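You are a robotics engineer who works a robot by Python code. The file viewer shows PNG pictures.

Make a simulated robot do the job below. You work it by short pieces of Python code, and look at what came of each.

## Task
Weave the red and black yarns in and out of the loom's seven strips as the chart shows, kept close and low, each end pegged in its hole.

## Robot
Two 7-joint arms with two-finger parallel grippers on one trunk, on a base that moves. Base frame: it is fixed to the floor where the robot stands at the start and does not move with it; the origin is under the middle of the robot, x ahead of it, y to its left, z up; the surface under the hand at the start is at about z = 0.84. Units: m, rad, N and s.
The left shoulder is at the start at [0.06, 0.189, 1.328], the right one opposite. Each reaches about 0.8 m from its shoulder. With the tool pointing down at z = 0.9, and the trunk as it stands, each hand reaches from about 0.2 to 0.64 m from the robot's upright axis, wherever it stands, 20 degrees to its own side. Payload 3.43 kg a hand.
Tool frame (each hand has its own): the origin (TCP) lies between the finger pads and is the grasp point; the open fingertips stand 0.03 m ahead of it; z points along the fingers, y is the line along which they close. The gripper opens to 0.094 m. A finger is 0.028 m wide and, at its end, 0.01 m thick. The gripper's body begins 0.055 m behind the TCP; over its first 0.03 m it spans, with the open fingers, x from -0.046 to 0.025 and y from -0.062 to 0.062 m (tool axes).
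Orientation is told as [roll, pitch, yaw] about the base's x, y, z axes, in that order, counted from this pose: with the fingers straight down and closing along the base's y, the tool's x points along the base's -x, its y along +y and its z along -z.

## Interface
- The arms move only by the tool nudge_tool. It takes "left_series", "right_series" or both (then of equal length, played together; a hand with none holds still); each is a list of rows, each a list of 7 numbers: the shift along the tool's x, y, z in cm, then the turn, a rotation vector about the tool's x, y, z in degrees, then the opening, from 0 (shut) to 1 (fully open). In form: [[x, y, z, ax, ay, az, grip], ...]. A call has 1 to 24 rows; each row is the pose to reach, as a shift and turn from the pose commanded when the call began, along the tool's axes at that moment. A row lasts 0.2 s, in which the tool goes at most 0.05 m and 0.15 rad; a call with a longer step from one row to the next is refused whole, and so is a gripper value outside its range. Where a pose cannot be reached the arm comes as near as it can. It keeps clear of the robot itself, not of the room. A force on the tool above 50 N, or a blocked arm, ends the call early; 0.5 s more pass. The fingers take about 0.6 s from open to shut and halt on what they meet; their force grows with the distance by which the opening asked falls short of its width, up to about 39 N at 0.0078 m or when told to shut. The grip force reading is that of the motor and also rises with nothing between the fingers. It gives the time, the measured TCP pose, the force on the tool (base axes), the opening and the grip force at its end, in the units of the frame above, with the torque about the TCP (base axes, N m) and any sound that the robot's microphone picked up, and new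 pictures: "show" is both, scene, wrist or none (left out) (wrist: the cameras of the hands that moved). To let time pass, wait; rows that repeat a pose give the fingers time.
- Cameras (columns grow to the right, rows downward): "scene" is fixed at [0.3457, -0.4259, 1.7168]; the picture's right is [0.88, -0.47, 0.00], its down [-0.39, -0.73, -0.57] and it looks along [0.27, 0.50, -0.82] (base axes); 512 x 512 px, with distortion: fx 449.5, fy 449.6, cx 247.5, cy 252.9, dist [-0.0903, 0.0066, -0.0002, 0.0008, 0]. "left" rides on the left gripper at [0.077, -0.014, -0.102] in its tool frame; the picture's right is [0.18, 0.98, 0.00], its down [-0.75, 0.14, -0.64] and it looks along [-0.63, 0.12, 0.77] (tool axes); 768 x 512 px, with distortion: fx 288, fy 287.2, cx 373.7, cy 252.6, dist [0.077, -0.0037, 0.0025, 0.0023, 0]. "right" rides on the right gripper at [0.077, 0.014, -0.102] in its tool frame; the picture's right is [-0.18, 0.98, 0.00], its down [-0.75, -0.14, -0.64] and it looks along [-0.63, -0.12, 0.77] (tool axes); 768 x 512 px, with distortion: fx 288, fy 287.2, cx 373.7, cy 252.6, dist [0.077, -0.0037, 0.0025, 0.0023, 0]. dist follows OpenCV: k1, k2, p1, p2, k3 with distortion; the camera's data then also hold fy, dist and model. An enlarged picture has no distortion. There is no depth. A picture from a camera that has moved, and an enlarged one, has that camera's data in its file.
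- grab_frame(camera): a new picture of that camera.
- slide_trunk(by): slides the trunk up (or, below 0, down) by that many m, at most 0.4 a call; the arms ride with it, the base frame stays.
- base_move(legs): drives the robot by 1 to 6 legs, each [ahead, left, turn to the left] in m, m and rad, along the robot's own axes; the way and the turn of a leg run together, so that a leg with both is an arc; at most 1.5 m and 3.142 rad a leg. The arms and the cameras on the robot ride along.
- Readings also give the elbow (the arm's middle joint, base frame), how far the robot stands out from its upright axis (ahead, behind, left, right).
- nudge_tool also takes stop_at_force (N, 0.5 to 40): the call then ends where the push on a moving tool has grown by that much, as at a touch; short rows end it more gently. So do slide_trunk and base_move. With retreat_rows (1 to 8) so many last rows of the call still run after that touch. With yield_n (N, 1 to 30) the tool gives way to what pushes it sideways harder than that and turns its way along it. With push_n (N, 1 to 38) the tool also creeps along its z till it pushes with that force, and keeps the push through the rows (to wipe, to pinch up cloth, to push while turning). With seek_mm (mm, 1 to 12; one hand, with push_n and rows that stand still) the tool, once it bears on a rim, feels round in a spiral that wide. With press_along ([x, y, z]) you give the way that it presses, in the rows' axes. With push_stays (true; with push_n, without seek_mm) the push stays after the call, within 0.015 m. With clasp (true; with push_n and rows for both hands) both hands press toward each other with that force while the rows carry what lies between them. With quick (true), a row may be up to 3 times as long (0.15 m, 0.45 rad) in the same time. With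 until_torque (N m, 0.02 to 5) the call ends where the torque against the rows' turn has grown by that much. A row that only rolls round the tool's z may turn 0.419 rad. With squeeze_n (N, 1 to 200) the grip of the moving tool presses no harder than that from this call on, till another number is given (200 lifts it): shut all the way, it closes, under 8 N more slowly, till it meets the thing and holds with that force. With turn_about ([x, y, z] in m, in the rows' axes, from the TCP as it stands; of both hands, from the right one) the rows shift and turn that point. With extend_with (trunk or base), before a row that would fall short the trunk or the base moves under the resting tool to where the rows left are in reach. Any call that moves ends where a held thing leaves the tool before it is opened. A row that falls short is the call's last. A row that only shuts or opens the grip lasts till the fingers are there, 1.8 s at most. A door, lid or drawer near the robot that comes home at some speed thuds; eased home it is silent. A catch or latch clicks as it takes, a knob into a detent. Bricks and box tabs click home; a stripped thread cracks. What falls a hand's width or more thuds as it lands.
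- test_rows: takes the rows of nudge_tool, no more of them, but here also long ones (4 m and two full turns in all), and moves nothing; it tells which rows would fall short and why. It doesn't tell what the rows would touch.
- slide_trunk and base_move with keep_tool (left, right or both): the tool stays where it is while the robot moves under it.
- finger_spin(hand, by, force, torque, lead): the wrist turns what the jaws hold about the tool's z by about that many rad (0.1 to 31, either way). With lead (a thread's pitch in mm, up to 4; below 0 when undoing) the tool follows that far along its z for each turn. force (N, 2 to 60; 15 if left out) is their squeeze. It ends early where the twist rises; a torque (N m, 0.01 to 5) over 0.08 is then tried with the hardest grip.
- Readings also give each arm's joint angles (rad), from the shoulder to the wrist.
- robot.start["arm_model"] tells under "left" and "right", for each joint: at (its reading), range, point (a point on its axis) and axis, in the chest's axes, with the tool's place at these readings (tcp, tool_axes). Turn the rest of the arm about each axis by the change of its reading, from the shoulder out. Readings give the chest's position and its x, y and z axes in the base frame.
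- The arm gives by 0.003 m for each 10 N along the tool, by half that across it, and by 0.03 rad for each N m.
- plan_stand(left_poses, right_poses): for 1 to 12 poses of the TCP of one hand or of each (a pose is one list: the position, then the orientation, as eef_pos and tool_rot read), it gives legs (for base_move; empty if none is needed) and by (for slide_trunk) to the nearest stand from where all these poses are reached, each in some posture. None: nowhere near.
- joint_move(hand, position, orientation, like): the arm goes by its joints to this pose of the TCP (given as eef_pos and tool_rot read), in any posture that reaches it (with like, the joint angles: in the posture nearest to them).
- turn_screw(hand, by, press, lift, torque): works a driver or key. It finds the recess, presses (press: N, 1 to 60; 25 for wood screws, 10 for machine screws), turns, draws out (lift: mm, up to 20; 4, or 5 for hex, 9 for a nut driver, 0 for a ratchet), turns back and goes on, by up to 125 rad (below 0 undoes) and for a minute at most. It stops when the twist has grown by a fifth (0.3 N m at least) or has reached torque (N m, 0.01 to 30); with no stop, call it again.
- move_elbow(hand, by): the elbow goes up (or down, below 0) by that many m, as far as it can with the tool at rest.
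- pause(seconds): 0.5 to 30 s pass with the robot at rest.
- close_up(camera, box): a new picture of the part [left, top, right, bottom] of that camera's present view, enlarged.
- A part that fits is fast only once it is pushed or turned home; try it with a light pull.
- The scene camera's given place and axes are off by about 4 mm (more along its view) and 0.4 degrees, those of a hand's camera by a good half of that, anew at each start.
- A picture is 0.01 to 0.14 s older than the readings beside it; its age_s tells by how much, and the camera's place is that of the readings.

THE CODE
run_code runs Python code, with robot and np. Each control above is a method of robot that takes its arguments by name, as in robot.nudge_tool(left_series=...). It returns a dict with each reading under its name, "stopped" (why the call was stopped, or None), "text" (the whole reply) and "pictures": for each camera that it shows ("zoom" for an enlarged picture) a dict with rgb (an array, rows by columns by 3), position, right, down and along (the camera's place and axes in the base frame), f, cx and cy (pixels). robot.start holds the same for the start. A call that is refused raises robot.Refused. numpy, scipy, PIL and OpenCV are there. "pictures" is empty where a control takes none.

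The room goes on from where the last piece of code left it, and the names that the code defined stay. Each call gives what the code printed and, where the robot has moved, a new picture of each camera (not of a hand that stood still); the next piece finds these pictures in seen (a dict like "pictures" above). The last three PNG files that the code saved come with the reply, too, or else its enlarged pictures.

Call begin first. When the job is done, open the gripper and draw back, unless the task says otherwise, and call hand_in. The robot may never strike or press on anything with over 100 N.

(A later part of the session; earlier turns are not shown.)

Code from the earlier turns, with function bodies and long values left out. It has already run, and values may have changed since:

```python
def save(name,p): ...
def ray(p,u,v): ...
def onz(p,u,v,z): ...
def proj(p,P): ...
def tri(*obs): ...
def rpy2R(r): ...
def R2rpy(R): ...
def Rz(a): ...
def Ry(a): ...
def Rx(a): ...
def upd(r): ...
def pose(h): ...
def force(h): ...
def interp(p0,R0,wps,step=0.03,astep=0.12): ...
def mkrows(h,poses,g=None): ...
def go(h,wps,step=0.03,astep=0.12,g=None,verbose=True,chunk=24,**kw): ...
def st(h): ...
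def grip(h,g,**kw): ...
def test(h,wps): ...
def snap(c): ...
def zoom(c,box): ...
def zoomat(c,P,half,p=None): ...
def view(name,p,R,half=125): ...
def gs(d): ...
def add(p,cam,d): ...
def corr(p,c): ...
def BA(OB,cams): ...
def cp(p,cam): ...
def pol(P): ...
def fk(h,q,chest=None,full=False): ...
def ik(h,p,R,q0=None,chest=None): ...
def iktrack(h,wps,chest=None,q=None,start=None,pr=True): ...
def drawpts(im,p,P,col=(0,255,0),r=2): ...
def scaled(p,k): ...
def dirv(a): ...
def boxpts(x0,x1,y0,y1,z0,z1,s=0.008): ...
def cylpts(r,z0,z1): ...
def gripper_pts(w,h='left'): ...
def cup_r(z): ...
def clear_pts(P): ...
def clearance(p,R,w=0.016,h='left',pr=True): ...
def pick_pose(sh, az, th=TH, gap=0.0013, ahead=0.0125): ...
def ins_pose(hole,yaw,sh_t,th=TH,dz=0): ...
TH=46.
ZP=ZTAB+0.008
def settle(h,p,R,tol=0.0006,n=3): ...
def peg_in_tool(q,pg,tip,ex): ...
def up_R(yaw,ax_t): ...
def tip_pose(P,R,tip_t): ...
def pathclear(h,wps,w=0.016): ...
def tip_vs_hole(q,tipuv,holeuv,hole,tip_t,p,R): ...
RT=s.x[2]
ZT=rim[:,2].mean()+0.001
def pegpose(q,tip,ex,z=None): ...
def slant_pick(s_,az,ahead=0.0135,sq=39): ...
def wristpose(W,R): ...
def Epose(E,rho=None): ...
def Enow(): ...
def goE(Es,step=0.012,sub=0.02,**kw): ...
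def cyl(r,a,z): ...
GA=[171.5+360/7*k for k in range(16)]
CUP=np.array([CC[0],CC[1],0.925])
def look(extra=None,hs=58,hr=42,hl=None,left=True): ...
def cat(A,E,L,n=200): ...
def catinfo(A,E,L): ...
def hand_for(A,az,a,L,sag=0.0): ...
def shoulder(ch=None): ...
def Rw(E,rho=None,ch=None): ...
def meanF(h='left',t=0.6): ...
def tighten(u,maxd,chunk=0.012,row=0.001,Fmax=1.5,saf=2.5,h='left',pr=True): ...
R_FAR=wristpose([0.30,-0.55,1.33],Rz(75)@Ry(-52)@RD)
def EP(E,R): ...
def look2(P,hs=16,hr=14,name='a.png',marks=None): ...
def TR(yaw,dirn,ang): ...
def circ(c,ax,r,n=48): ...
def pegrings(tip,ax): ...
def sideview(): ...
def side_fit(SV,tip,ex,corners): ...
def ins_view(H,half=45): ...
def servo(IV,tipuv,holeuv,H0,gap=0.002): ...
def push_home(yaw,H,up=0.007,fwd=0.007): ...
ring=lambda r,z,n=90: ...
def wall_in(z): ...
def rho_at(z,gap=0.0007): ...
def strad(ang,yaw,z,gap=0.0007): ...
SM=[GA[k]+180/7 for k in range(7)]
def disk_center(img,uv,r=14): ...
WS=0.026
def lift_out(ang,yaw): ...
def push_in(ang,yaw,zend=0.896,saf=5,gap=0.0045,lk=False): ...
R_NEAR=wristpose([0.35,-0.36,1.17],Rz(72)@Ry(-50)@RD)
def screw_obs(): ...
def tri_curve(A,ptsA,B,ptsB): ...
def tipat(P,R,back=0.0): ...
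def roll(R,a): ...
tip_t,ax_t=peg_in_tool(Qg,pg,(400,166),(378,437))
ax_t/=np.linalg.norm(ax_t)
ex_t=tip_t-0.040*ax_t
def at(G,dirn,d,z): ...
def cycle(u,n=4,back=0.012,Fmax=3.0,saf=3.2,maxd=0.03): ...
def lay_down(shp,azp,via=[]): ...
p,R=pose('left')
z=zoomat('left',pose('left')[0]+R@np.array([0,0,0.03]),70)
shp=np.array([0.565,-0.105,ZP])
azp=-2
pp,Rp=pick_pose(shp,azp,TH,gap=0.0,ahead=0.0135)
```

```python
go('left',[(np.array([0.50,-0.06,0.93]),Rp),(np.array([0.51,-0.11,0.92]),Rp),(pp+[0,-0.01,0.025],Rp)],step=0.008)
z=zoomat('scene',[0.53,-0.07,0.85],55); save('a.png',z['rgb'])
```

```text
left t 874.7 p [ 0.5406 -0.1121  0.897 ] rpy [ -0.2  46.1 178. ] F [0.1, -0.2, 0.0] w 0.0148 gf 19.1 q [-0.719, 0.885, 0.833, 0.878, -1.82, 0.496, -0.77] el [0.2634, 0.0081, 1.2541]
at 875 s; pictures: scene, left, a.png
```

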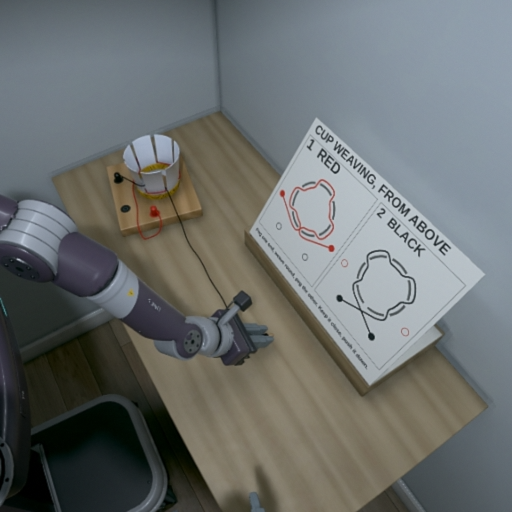

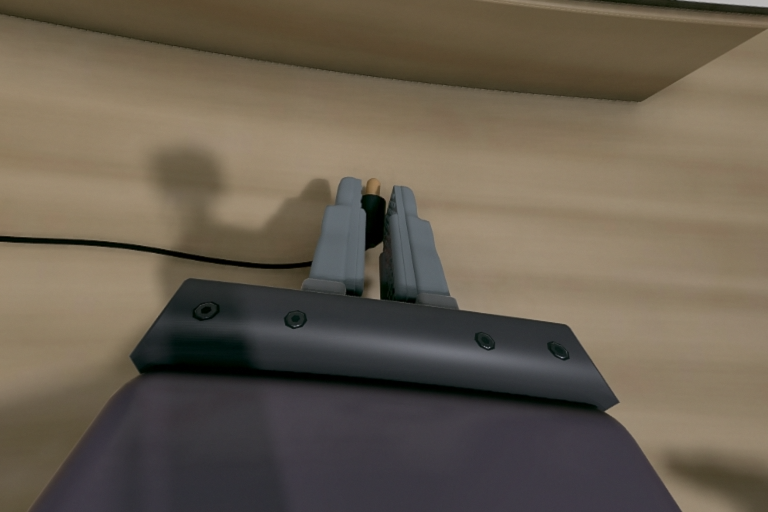

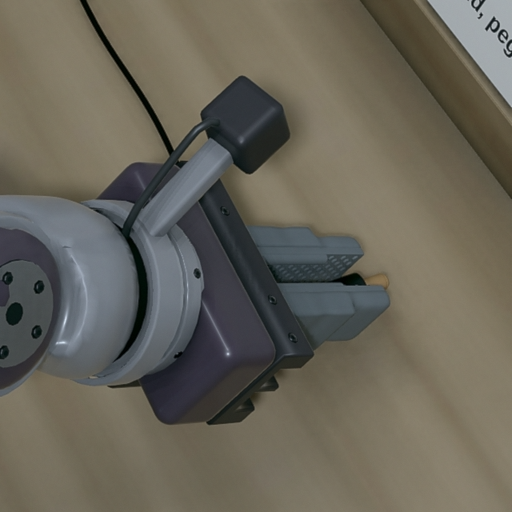

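```python
p,R=pose('left')
go('left',[(np.array([p[0]+0.008,p[1],0.879]),R)],step=0.005,verbose=False)
p,R=pose('left')
go('left',[(np.array([p[0],p[1],0.872]),R)],step=0.001,stop_at_force=3)
grip('left',0.36)
p,R=pose('left'); go('left',[(p+[0,0,0.04],R)],step=0.008)
shp=np.array([p[0]+0.024,p[1],ZP])
z=zoomat('left',shp,45); save('a.png',np.clip(z['rgb']*1.4,0,255).astype(np.uint8)); Q=cp(z,'left'); PRE=pose('left')
```

```text
STOP stopped in row 6 (left hand): the force on the tool changed by as much as was asked; the commanded pose now lies on the row's line, as far along as the tool got err 0.0023
left t 877.9 p [ 0.5495 -0.1135  0.8736] rpy [ -0.2  46.1 177.9] F [0.1, -0.3, 1.4] w 0.0148 gf 18.5 q [-0.707, 0.99, 0.798, 0.806, -1.827, 0.489, -0.775] el [0.2717, 0.0054, 1.229]
left t 878.5 p [ 0.5482 -0.1121  0.8728] rpy [ -0.3  46.1 177.9] F [0.3, 0.1, 0.1] w 0.0338 gf 0.0 q [-0.709, 0.988, 0.798, 0.81, -1.826, 0.489, -0.775] el [0.2696, 0.0067, 1.2313]
left t 880.0 p [ 0.5487 -0.1118  0.9147] rpy [ -0.3  46.1 177.9] F [-0.3, 0.6, -0.6] w 0.0338 gf 0.0 q [-0.707, 0.853, 0.799, 0.916, -1.782, 0.482, -0.824] el [0.2662, 0.0125, 1.2684]
at 880 s; pictures: scene, left, a.png
```

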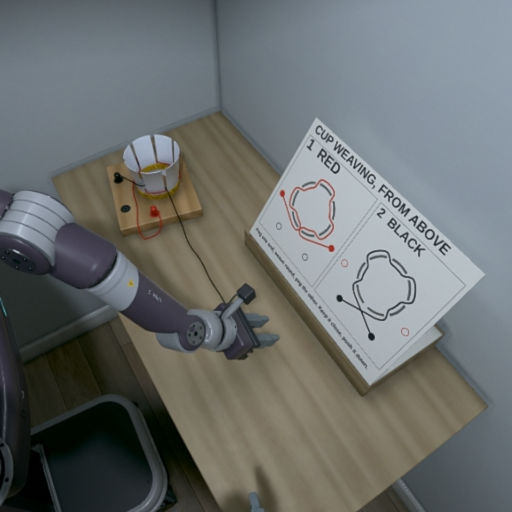

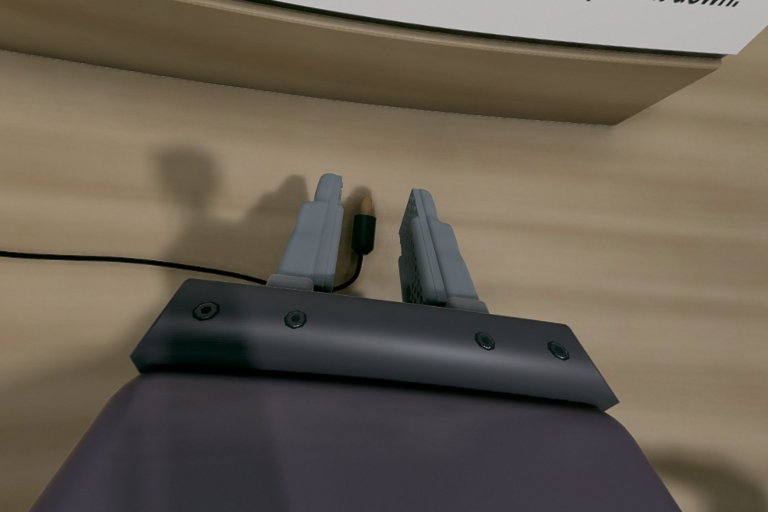

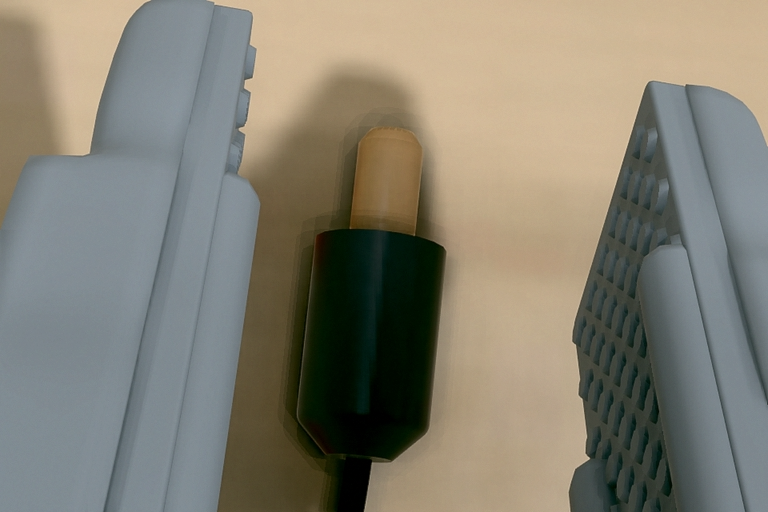

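```python
p,R=pose('left'); go('left',[(p+[-0.02,0.02,0.04],R)],step=0.02)
r=upd(robot.slide_trunk(by=0.14)); print(r['stopped'],r['chest position'])
ang=SM[1]; yaw=ang+90-360; print(ang,yaw)
w=[(np.array([0.50,0.02,1.09]),TR(-150,0,15)),(np.array([0.50,0.18,1.08]),TR(-90,0,0)),(strad(ang,yaw,1.04,0.0045)),strad(ang,yaw,0.997,0.0045)]
iktrack('left',w+[strad(ang,yaw,0.899,0.0045)]); pathclear('left',w,0.03)
```

```text
left t 881.0 p [ 0.528  -0.0922  0.9529] rpy [ -0.2  46.1 177.9] F [-0.1, 0.0, -0.9] w 0.0338 gf 0.0 q [-0.702, 0.621, 0.918, 1.058, -1.836, 0.485, -0.77] el [0.2516, 0.0266, 1.3129]
None [-0.0007, -0.0025, 1.3486]
248.64285714285717 -21.357142857142833
[0.5  0.02 1.09] q [-0.4   0.77  0.29  1.6  -0.4   0.26 -1.84] err 0.0000 0.000 wrist [0.447 0.02  1.288]
[0.5  0.18 1.08] q [-0.01  0.84  0.23  1.54  0.01  0.53 -1.56] err 0.0000 0.000 wrist [0.5   0.18  1.285]
[0.505 0.325 1.07 ] q [ 0.31  0.94  0.19  1.41  0.    0.6  -0.68] err 0.0000 0.000 wrist [0.505 0.325 1.275]
[0.505 0.325 1.027] q [ 0.31  1.04  0.21  1.35  0.01  0.54 -0.68] err 0.0000 0.000 wrist [0.505 0.325 1.232]
[0.506 0.329 0.929] q [ 0.31  1.34  0.19  1.13  0.01  0.48 -0.69] err 0.0000 0.000 wrist [0.506 0.329 1.134]
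{'cup': 23, 'wall': 226, 'back': 251, 'base': 127, 'table': 157}
at 883 s; pictures: scene, right, left
```

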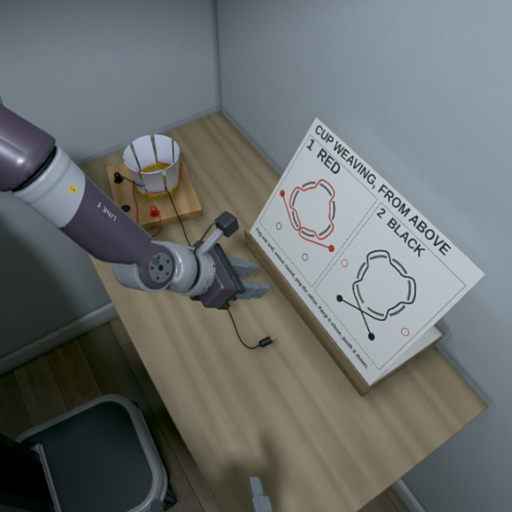

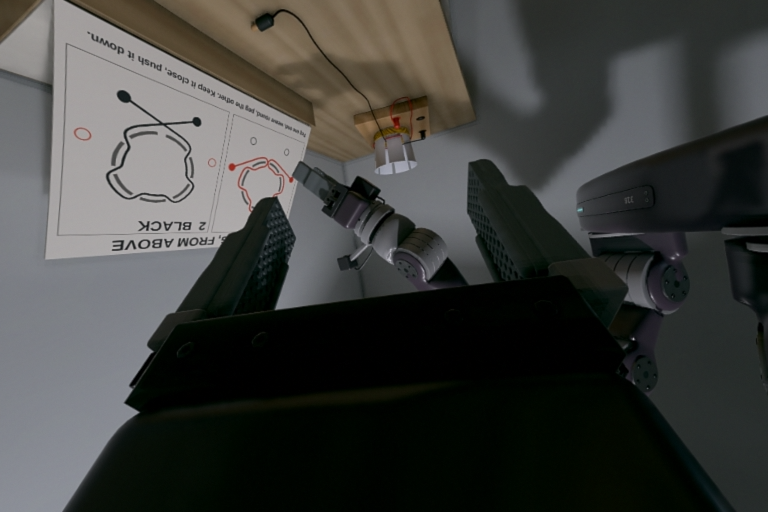

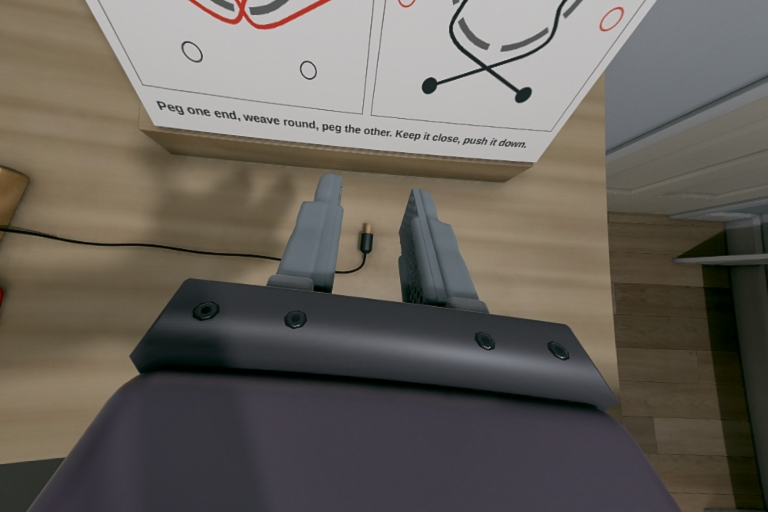

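```python
w[0]=(np.array([0.50,0.02,1.09]),TR(-150,0,10))
r=go('left',w,step=0.025,g=WS/0.094)
go('right',[(np.array([0.32,-0.21,1.06]),R_NEAR[1])],step=0.03)
f=cp(snap('left'),'left'); z=zoomat('left',CUP,120); q=cp(z,'left'); im=z['rgb'].copy()
drawpts(im,q,[cyl(RT,a,ZT) for a in range(0,360,6)]); save('b.png',im)
look(left=False);
```

```text
left t 889.8 p [0.5066 0.3248 1.028 ] rpy [ -0.1   0.2 -21.7] F [0.2, -0.2, -0.7] w 0.0257 gf 0.1 q [0.3, 1.082, 0.112, 1.414, -0.002, 0.538, -0.674] el [0.3461, 0.2754, 1.4481]
right t 892.4 p [ 0.3216 -0.2095  1.061 ] rpy [  0.3 -49.8  72. ] F [-0.3, -1.2, 0.6] w 0.094 gf 0.1 q [0.665, 0.585, 0.867, 1.728, -1.901, -0.859, -0.045] el [0.2523, -0.3411, 1.4635]
at 892 s; pictures: scene, right, left, b.png, a.png
```

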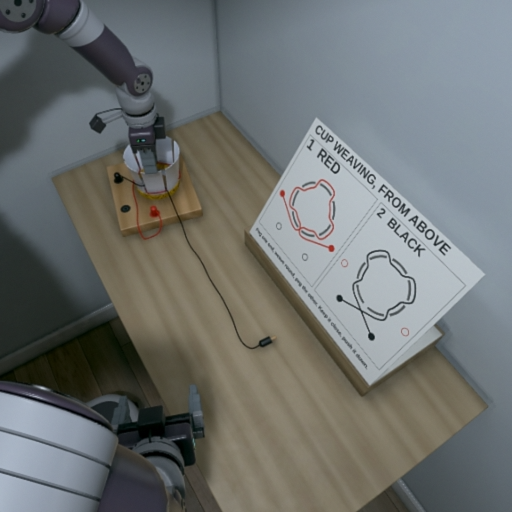

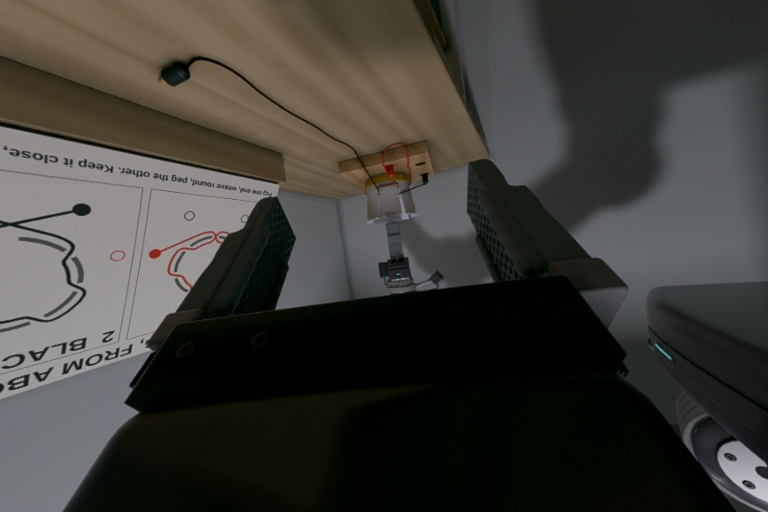

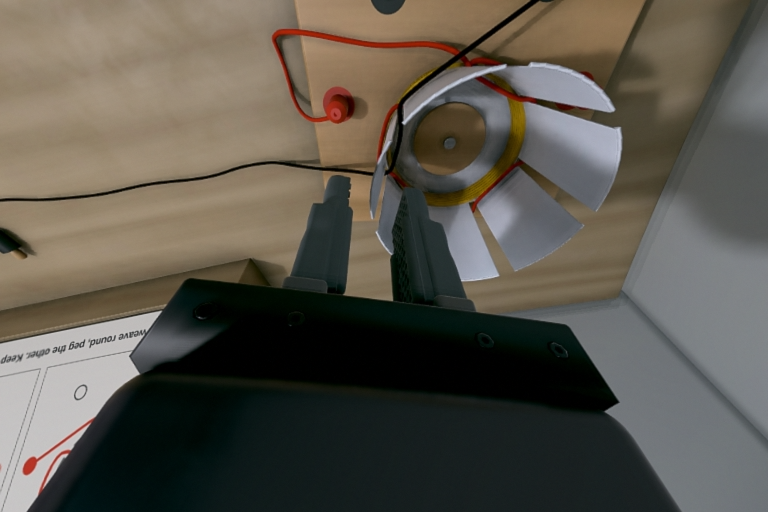

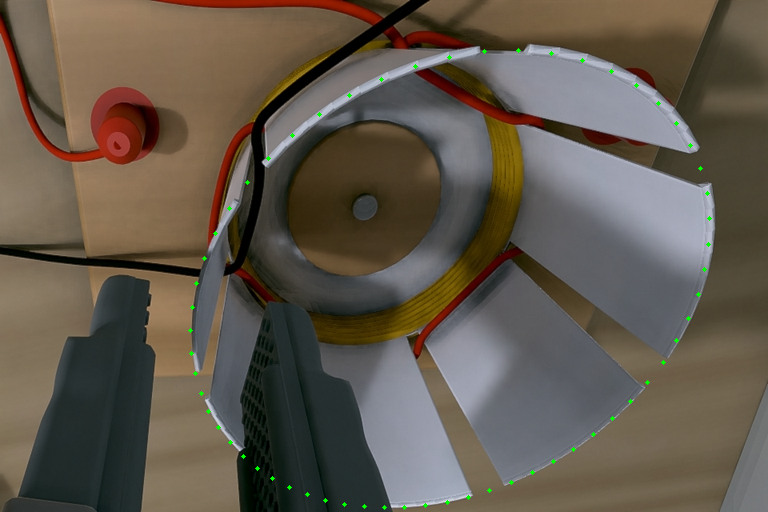

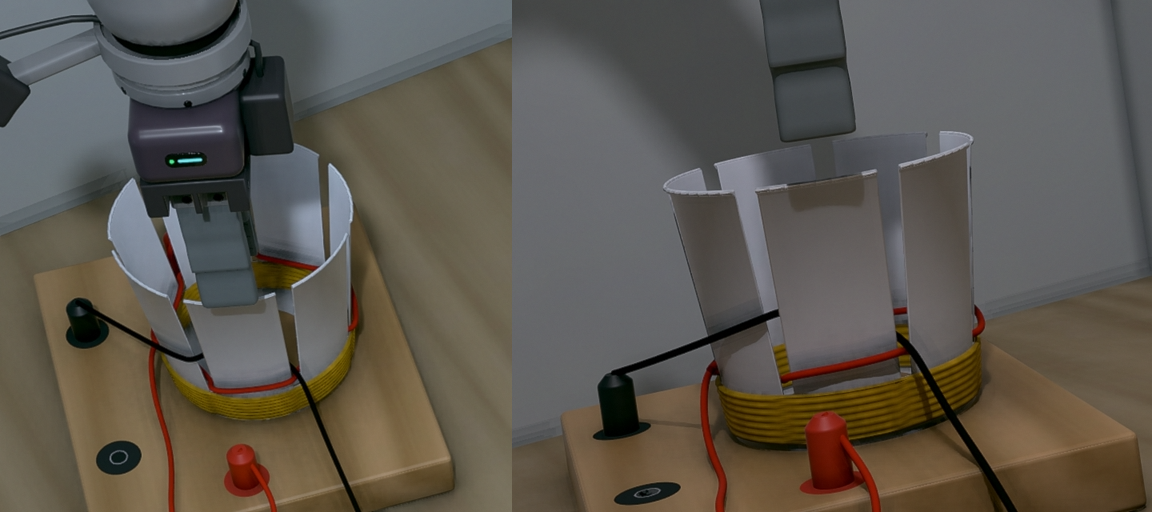

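```python
push_in(246,-24,zend=0.899,lk=True)
look(left=False);
```

```text
246 tip z 0.8981 rho 0.0495 F rad 0.5 z -0.2
at 906 s; pictures: scene, left, b.png, a.png
```

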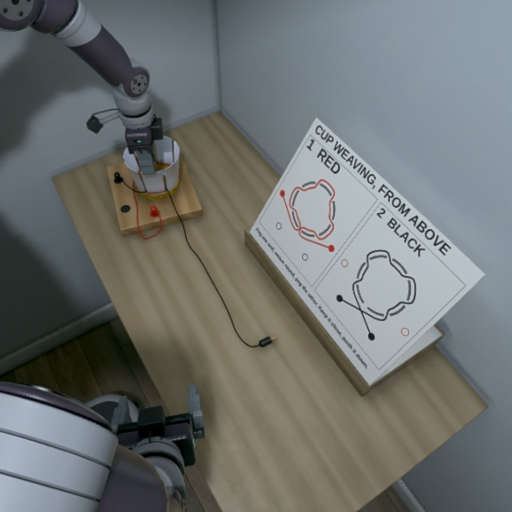

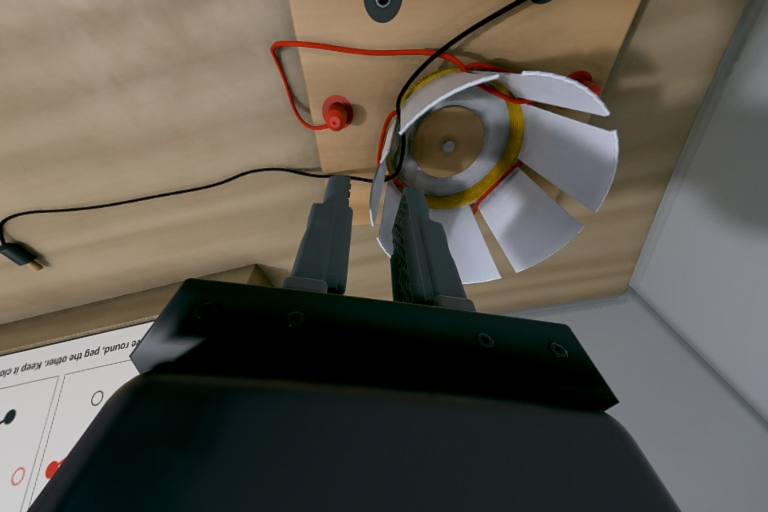

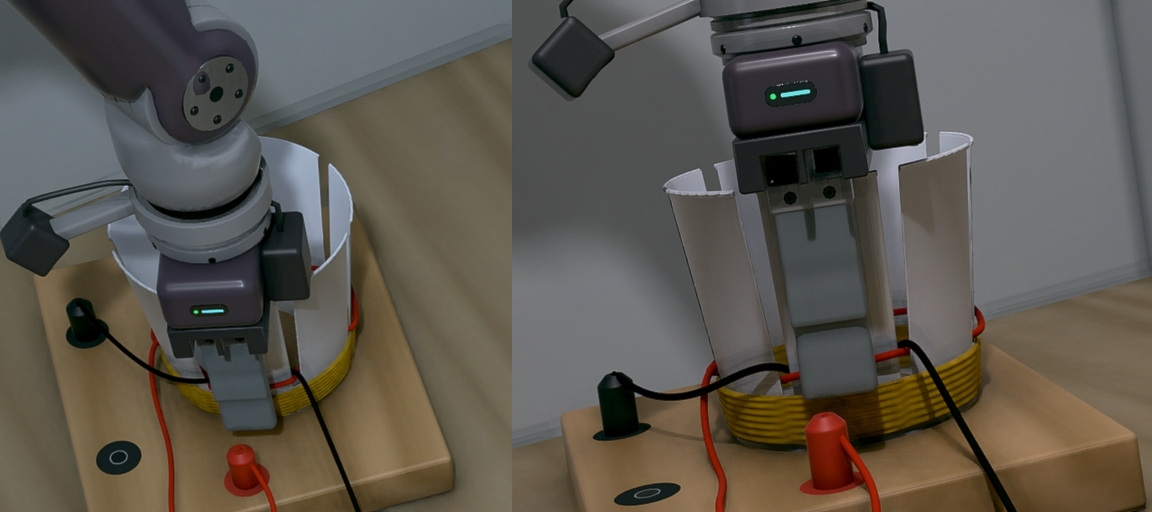

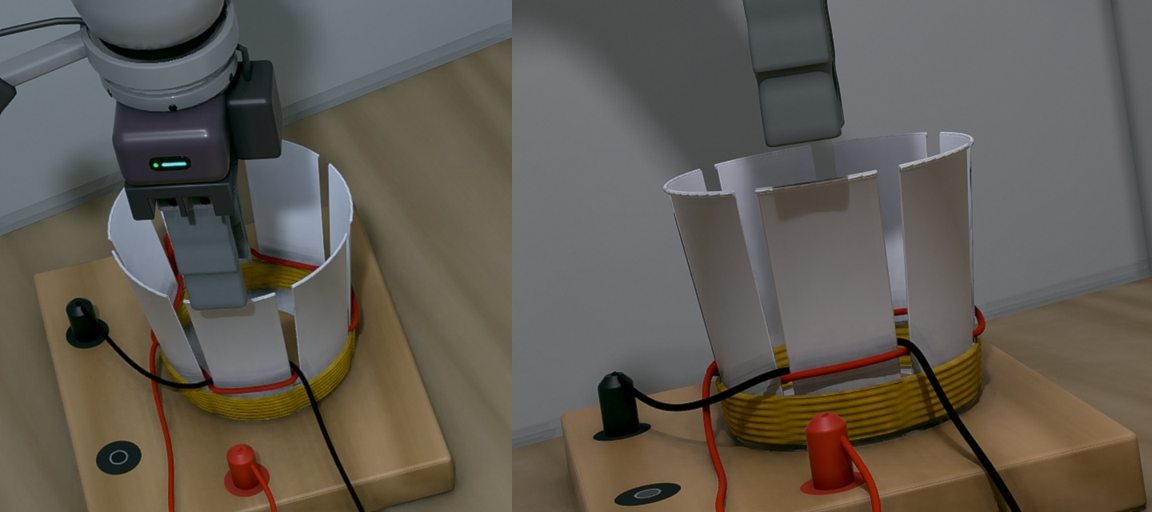

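```python
go('right',[(np.array([0.33,-0.39,1.21]),R_FAR[1])],step=0.03)
w=[strad(246,-24,1.04,0.0045),(np.array([0.50,0.18,1.08]),TR(-90,0,0)),(np.array([0.50,0.02,1.09]),TR(-150,0,10)),(PRE[0]+[-0.02,0.02,0.18],PRE[1])]
r=go('left',w,step=0.025,g=0.36)
r=upd(robot.slide_trunk(by=-0.14)); print(r['stopped'],r['chest position'])
go('left',[PRE],step=0.015)
z=zoomat('left',shp,45); save('a.png',np.clip(z['rgb']*1.4,0,255).astype(np.uint8)); Q=cp(z,'left')
```

```text
right t 908.5 p [ 0.331  -0.3915  1.2083] rpy [ -0.7 -52.1  74.9] F [0.2, -0.9, -0.4] w 0.094 gf 0.1 q [1.0, 0.585, 0.417, 1.532, -2.496, -1.365, 0.442] el [0.186, -0.3898, 1.5388]
left t 915.8 p [ 0.5289 -0.093   1.0947] rpy [ -0.1  46.2 178.3] F [0.9, 0.2, -0.5] w 0.0338 gf 0.0 q [-0.703, 0.658, 0.859, 1.101, -1.873, 0.496, -0.721] el [0.2533, 0.0211, 1.4548]
None [-0.0019, -0.0016, 1.216]
left t 919.2 p [ 0.5478 -0.1117  0.9138] rpy [ -0.2  46.  177.6] F [-0.4, 1.0, 0.7] w 0.0338 gf 0.1 q [-0.705, 0.894, 0.754, 0.944, -1.826, 0.485, -0.78] el [0.2687, 0.0087, 1.2677]
at 919 s; pictures: scene, right, left, a.png
```

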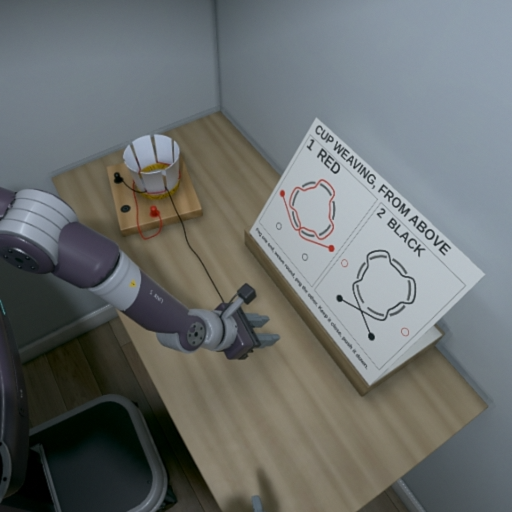

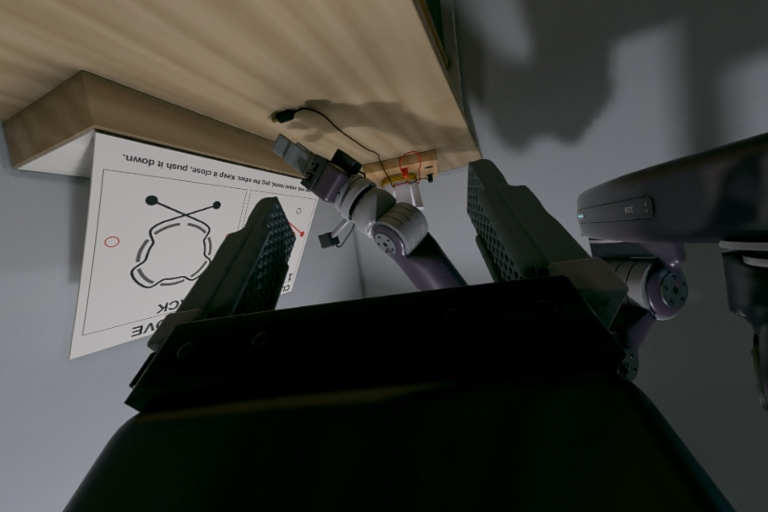

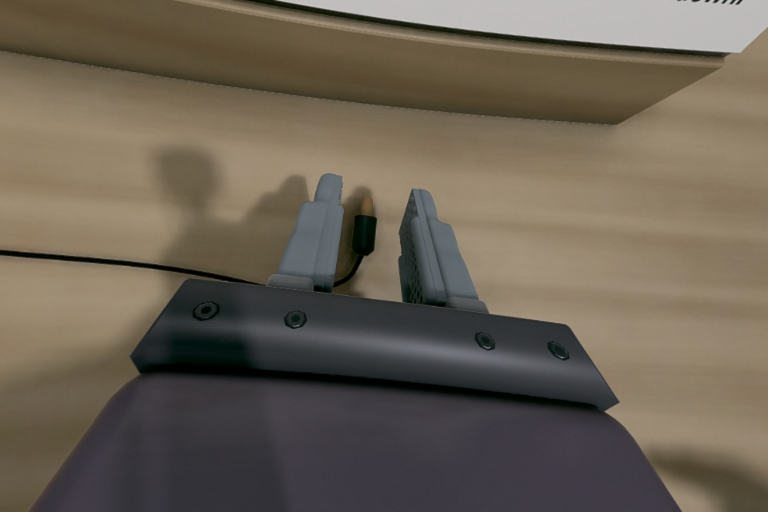

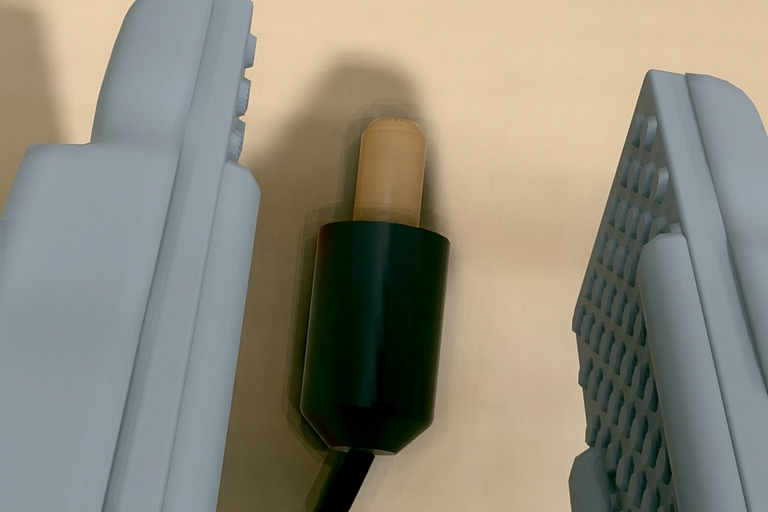

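```python
sh,az=pegpose(Q,(394,123),(362,449))
pg,g=slant_pick(sh,az,sq=32)
Qg=cp(g,'left'); save('a.png',np.clip(g['rgb']*1.6,0,255).astype(np.uint8))
```

```text
tip [ 0.5893 -0.1128  0.8476] exit [ 0.5496 -0.113   0.8476] az 0.3 len 0.0396
left t 921.3 p [ 0.5504 -0.1115  0.8723] rpy [   0.3   45.9 -179.5] F [0.4, -0.4, -0.5] w 0.0338 gf 0.1 q [-0.712, 1.056, 0.71, 0.838, -1.798, 0.506, -0.759] el [0.2757, 0.0005, 1.2296]
off [0.2972 1.5168 1.7895]
left t 921.9 p [ 0.5495 -0.1146  0.8712] rpy [ -0.6  46.1 180. ] F [-0.7, 0.0, 0.7] w 0.0338 gf 0.2 q [-0.719, 1.068, 0.696, 0.838, -1.784, 0.517, -0.775] el [0.2749, -0.0015, 1.2291]
left t 923.1 p [ 0.5499 -0.115   0.871 ] rpy [  -0.1   46.  -179.7] F [-0.3, 0.0, 0.1] w 0.0143 gf 29.7 q [-0.717, 1.07, 0.696, 0.836, -1.784, 0.513, -0.773] el [0.275, -0.003, 1.2287]
at 923 s; pictures: scene, left, a.png
```

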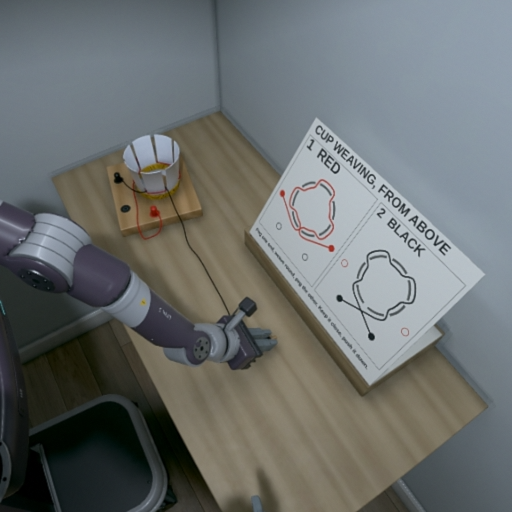

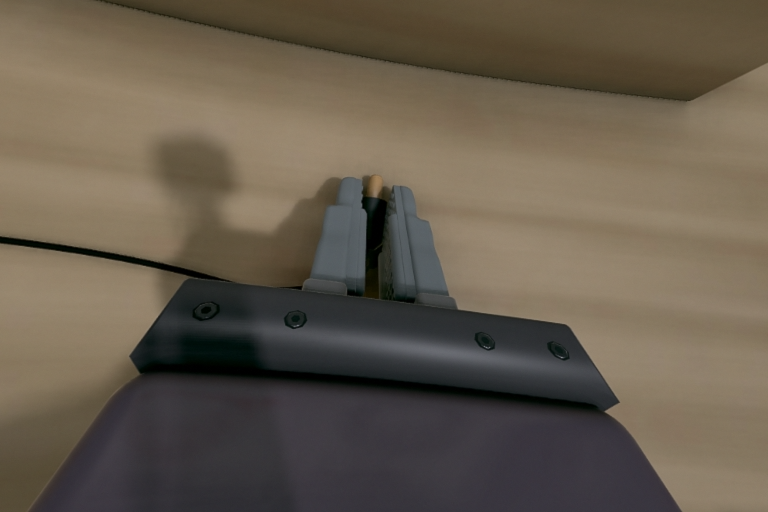

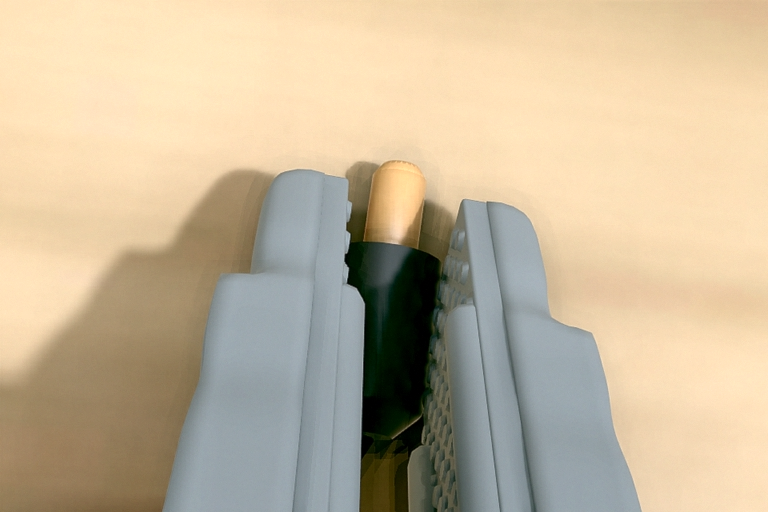

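```python
def setpeg(Qg,pg,tip,ex):
    global tip_t,ax_t,ex_t
    tip_t,ax_t=peg_in_tool(Qg,pg,tip,ex); print(tip_t,ax_t)
    tip_t[1]=0; ax_t[1]=0; ax_t/=np.linalg.norm(ax_t); ex_t=tip_t-0.040*ax_t
setpeg(Qg,pg,(400,165),(378,436))
p,R=pose('left')
go('left',[(p+[0,0,0.03],R),Epose((0.525,-0.115,0.90)),Epose((0.52,-0.135,0.885))],step=0.008)
d,T=tighten([-0.03,-1,0],0.06,Fmax=2.5,saf=3.0)
print(Enow())
look(left=False,hs=58,hr=42);
```

```text
[ 0.0109 -0.0007  0.045 ] [ 0.6934 -0.0556  0.7184]
left t 926.6 p [ 0.5343 -0.1284  0.9023] rpy [   6.4    5.2 -164.3] F [0.3, -0.1, 0.2] w 0.014 gf 29.8 q [-0.581, 1.342, -0.052, 1.021, 0.009, 0.684, -2.292] el [0.3204, 0.0143, 1.2645]
d 13.2 T 0.11 [ 0.4  0.1 -0.2] 
d 23.7 T 0.82 [ 0.8  0.8 -0.7] 
d 35.6 T 3.81 [ 0.3  3.8 -0.5] stopped in row 12 (left hand): the force on the tool changed
[ 0.5199 -0.1696  0.8844]
at 938 s; pictures: scene, left, a.png
```

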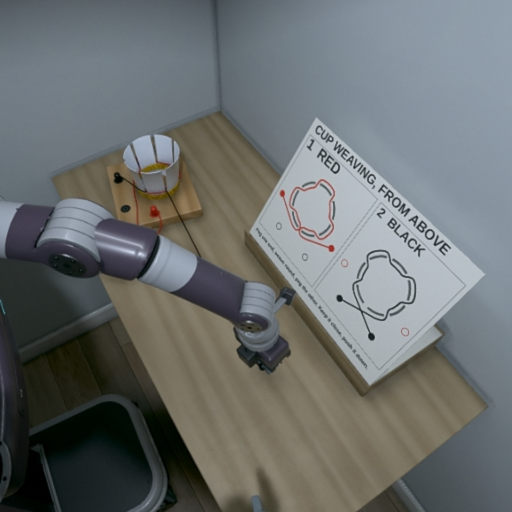

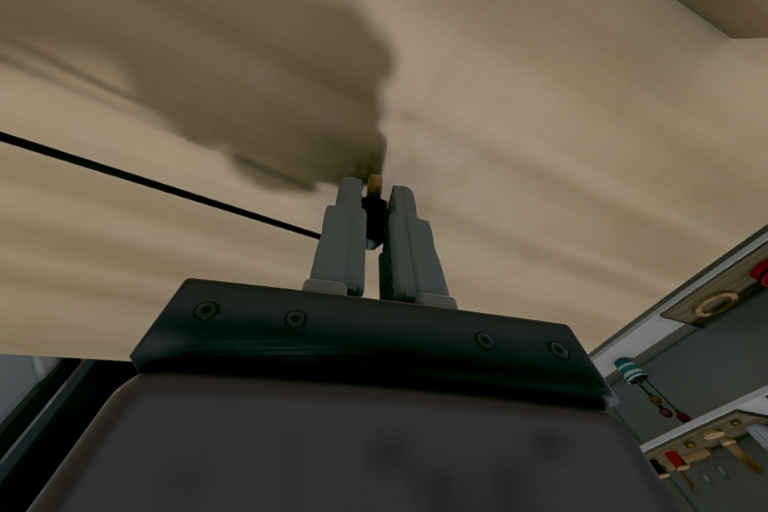

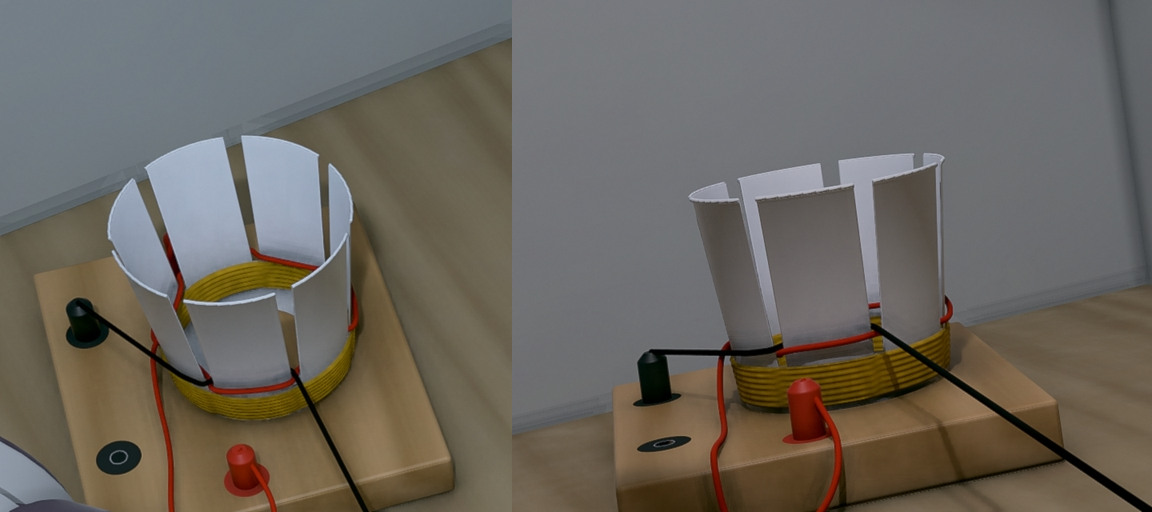

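```python
goE([(0.522,-0.14,0.90),(0.53,-0.02,0.97)],step=0.01)
r=upd(robot.slide_trunk(by=0.19)); print(r['stopped'],r['chest position']); print(Enow())
go('right',[(np.array([0.36,-0.21,1.08]),R_NEAR[1])],step=0.03)
A=cyl(0.059,GA[2]+3,0.905); L=0.485
Es=[hand_for(A,280,0.12,L),hand_for(A,305,0.075,L),hand_for(A,330,0.052,L),hand_for(A,356,0.044,L)]
print(Es); q=iktrack('left',[Epose(E) for E in Es]+[Epose((0.60,0.44,1.33)),Epose((0.69,0.49,1.28)),Epose((0.75,0.47,1.2))])
```

```text
E [ 0.5275 -0.0199  0.9714] pol [  0.407 269.819   0.971] F [0.0, -0.1, 0.5] q [-0.384, 1.005, 0.01, 1.323, 0.005, 0.728, -2.299] w 0.014
None [0.0007, -0.0024, 1.4063]
[ 0.5289 -0.0199  1.1593]
right t 948.2 p [ 0.3581 -0.2083  1.0815] rpy [  0.  -49.8  72. ] F [-0.1, -0.8, -0.5] w 0.094 gf 0.1 q [0.581, 0.756, 0.826, 1.564, -1.838, -0.869, -0.009] el [0.2804, -0.3353, 1.4858]
[array([0.5802, 0.0795, 1.2846]), array([0.6467, 0.1706, 1.3208]), array([0.6683, 0.252 , 1.3408]), array([0.6722, 0.3187, 1.348 ])]
[0.588 0.091 1.304] q [-0.17  0.72 -0.05  1.53  0.02  0.61 -2.31] err 0.0000 0.000 wrist [0.522 0.105 1.497]
[0.649 0.183 1.34 ] q [ 0.    0.79 -0.1   1.37  0.02  0.6  -2.31] err 0.0000 0.000 wrist [0.555 0.186 1.522]
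[0.668 0.265 1.36 ] q [ 0.14  0.82 -0.13  1.29  0.03  0.6  -2.31] err 0.0000 0.000 wrist [0.561 0.254 1.535]
[0.67  0.331 1.368] q [ 0.24  0.86 -0.14  1.24  0.03  0.61 -2.31] err 0.0000 0.000 wrist [0.56  0.308 1.539]
[0.596 0.452 1.349] q [ 0.47  0.8  -0.11  1.34  0.03  0.6  -2.31] err 0.0000 0.000 wrist [0.506 0.41  1.529]
[0.685 0.502 1.3  ] q [ 0.47  1.42 -0.22  0.44  0.02  0.94 -2.3 ] err 0.0009 0.019 wrist [0.586 0.454 1.473]
[0.746 0.482 1.22 ] q [ 0.41  1.63 -0.22  0.34  0.02  0.63 -2.3 ] err 0.0138 0.194 wrist [0.604 0.423 1.37 ]
at 948 s; pictures: scene, right, left
```

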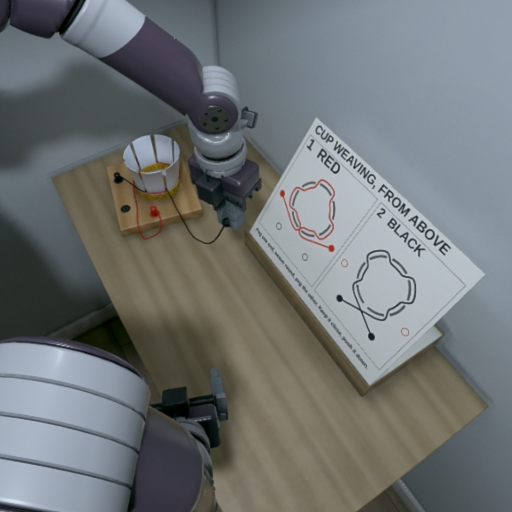

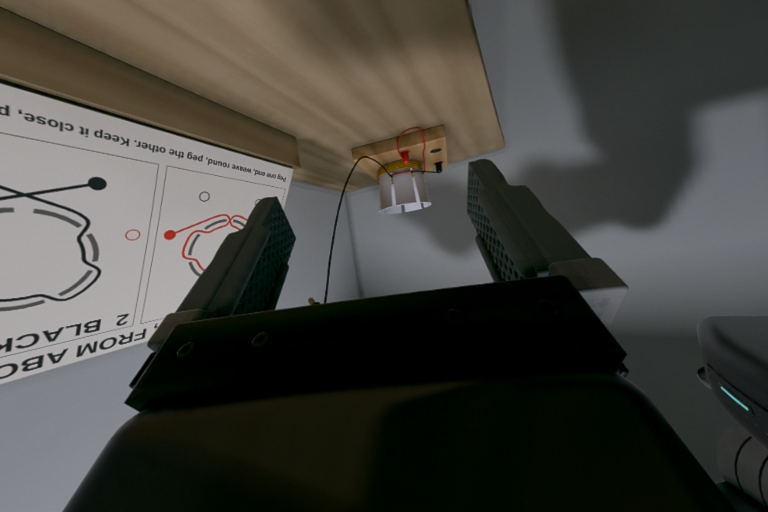

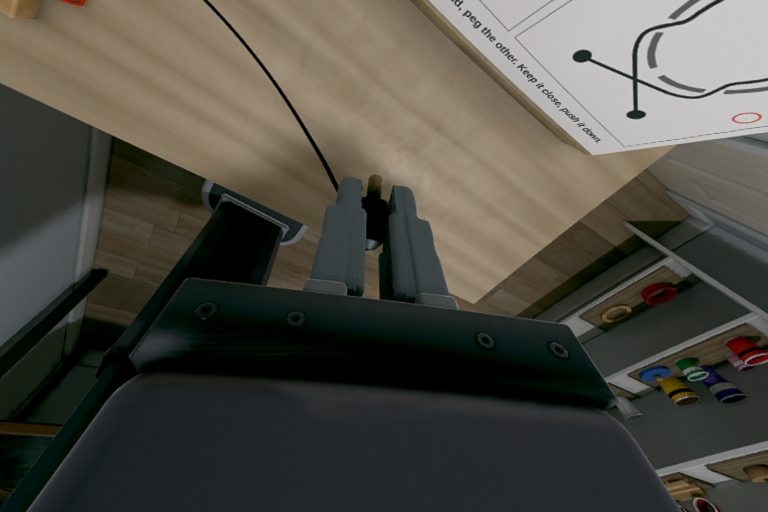

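```python
r=upd(robot.base_move(legs=[[0.08,0,0]])); print(r['stopped'],r['robot x, y, heading'],Enow())
goE(Es,step=0.006)
look();
```

```text
None [0.0782, 0.001, -0.004] [ 0.6099 -0.0195  1.1586]
E [0.6721 0.3188 1.3483] pol [  0.159 334.641   1.348] F [-0.1, -0.1, -0.2] q [0.269, 0.592, -0.031, 1.524, 0.005, 0.583, -2.293] w 0.014
at 968 s; pictures: scene, right, left, a.png
```

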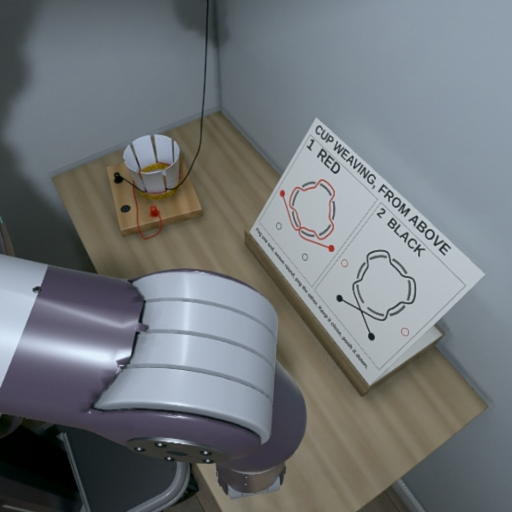

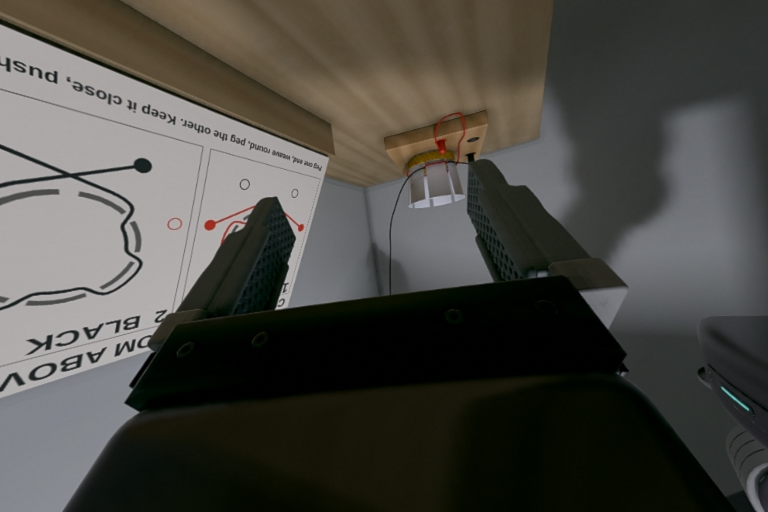

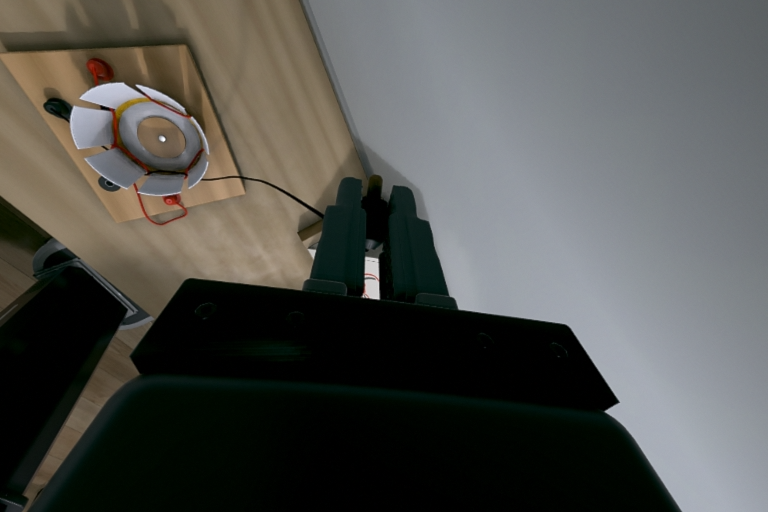

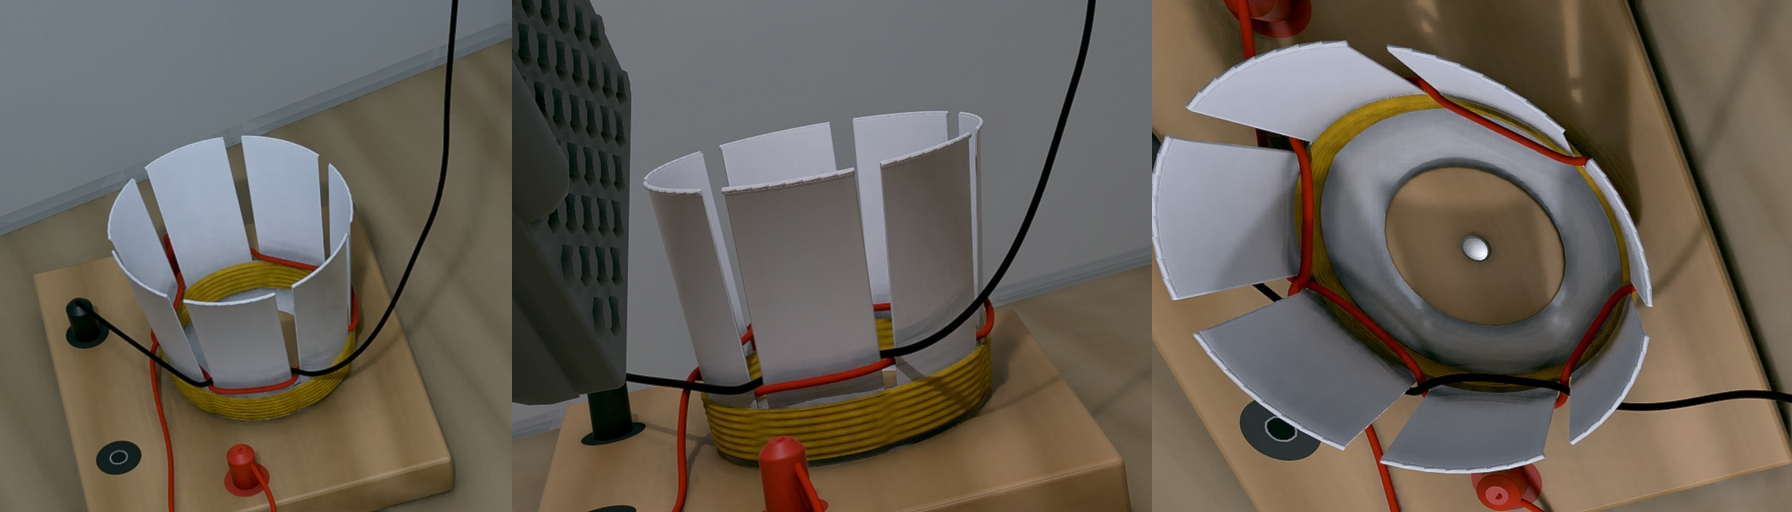

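```python
p,R=pose('right'); go('right',[(p+[-0.02,0,0],Rz(9)@R)],step=0.02,verbose=False)
z0=1.348
goE([cyl(0.10,GA[3]+24,z0+0.006),cyl(0.05,GA[3]+27,z0+0.012)],step=0.005)
look();
```

```text
E [0.5786 0.3798 1.3592] pol [  0.05  352.115   1.359] F [-0.9, 0.3, -0.4] q [0.452, 0.389, 0.014, 1.744, 0.035, 0.583, -2.33] w 0.014
at 975 s; pictures: scene, right, left, a.png
```

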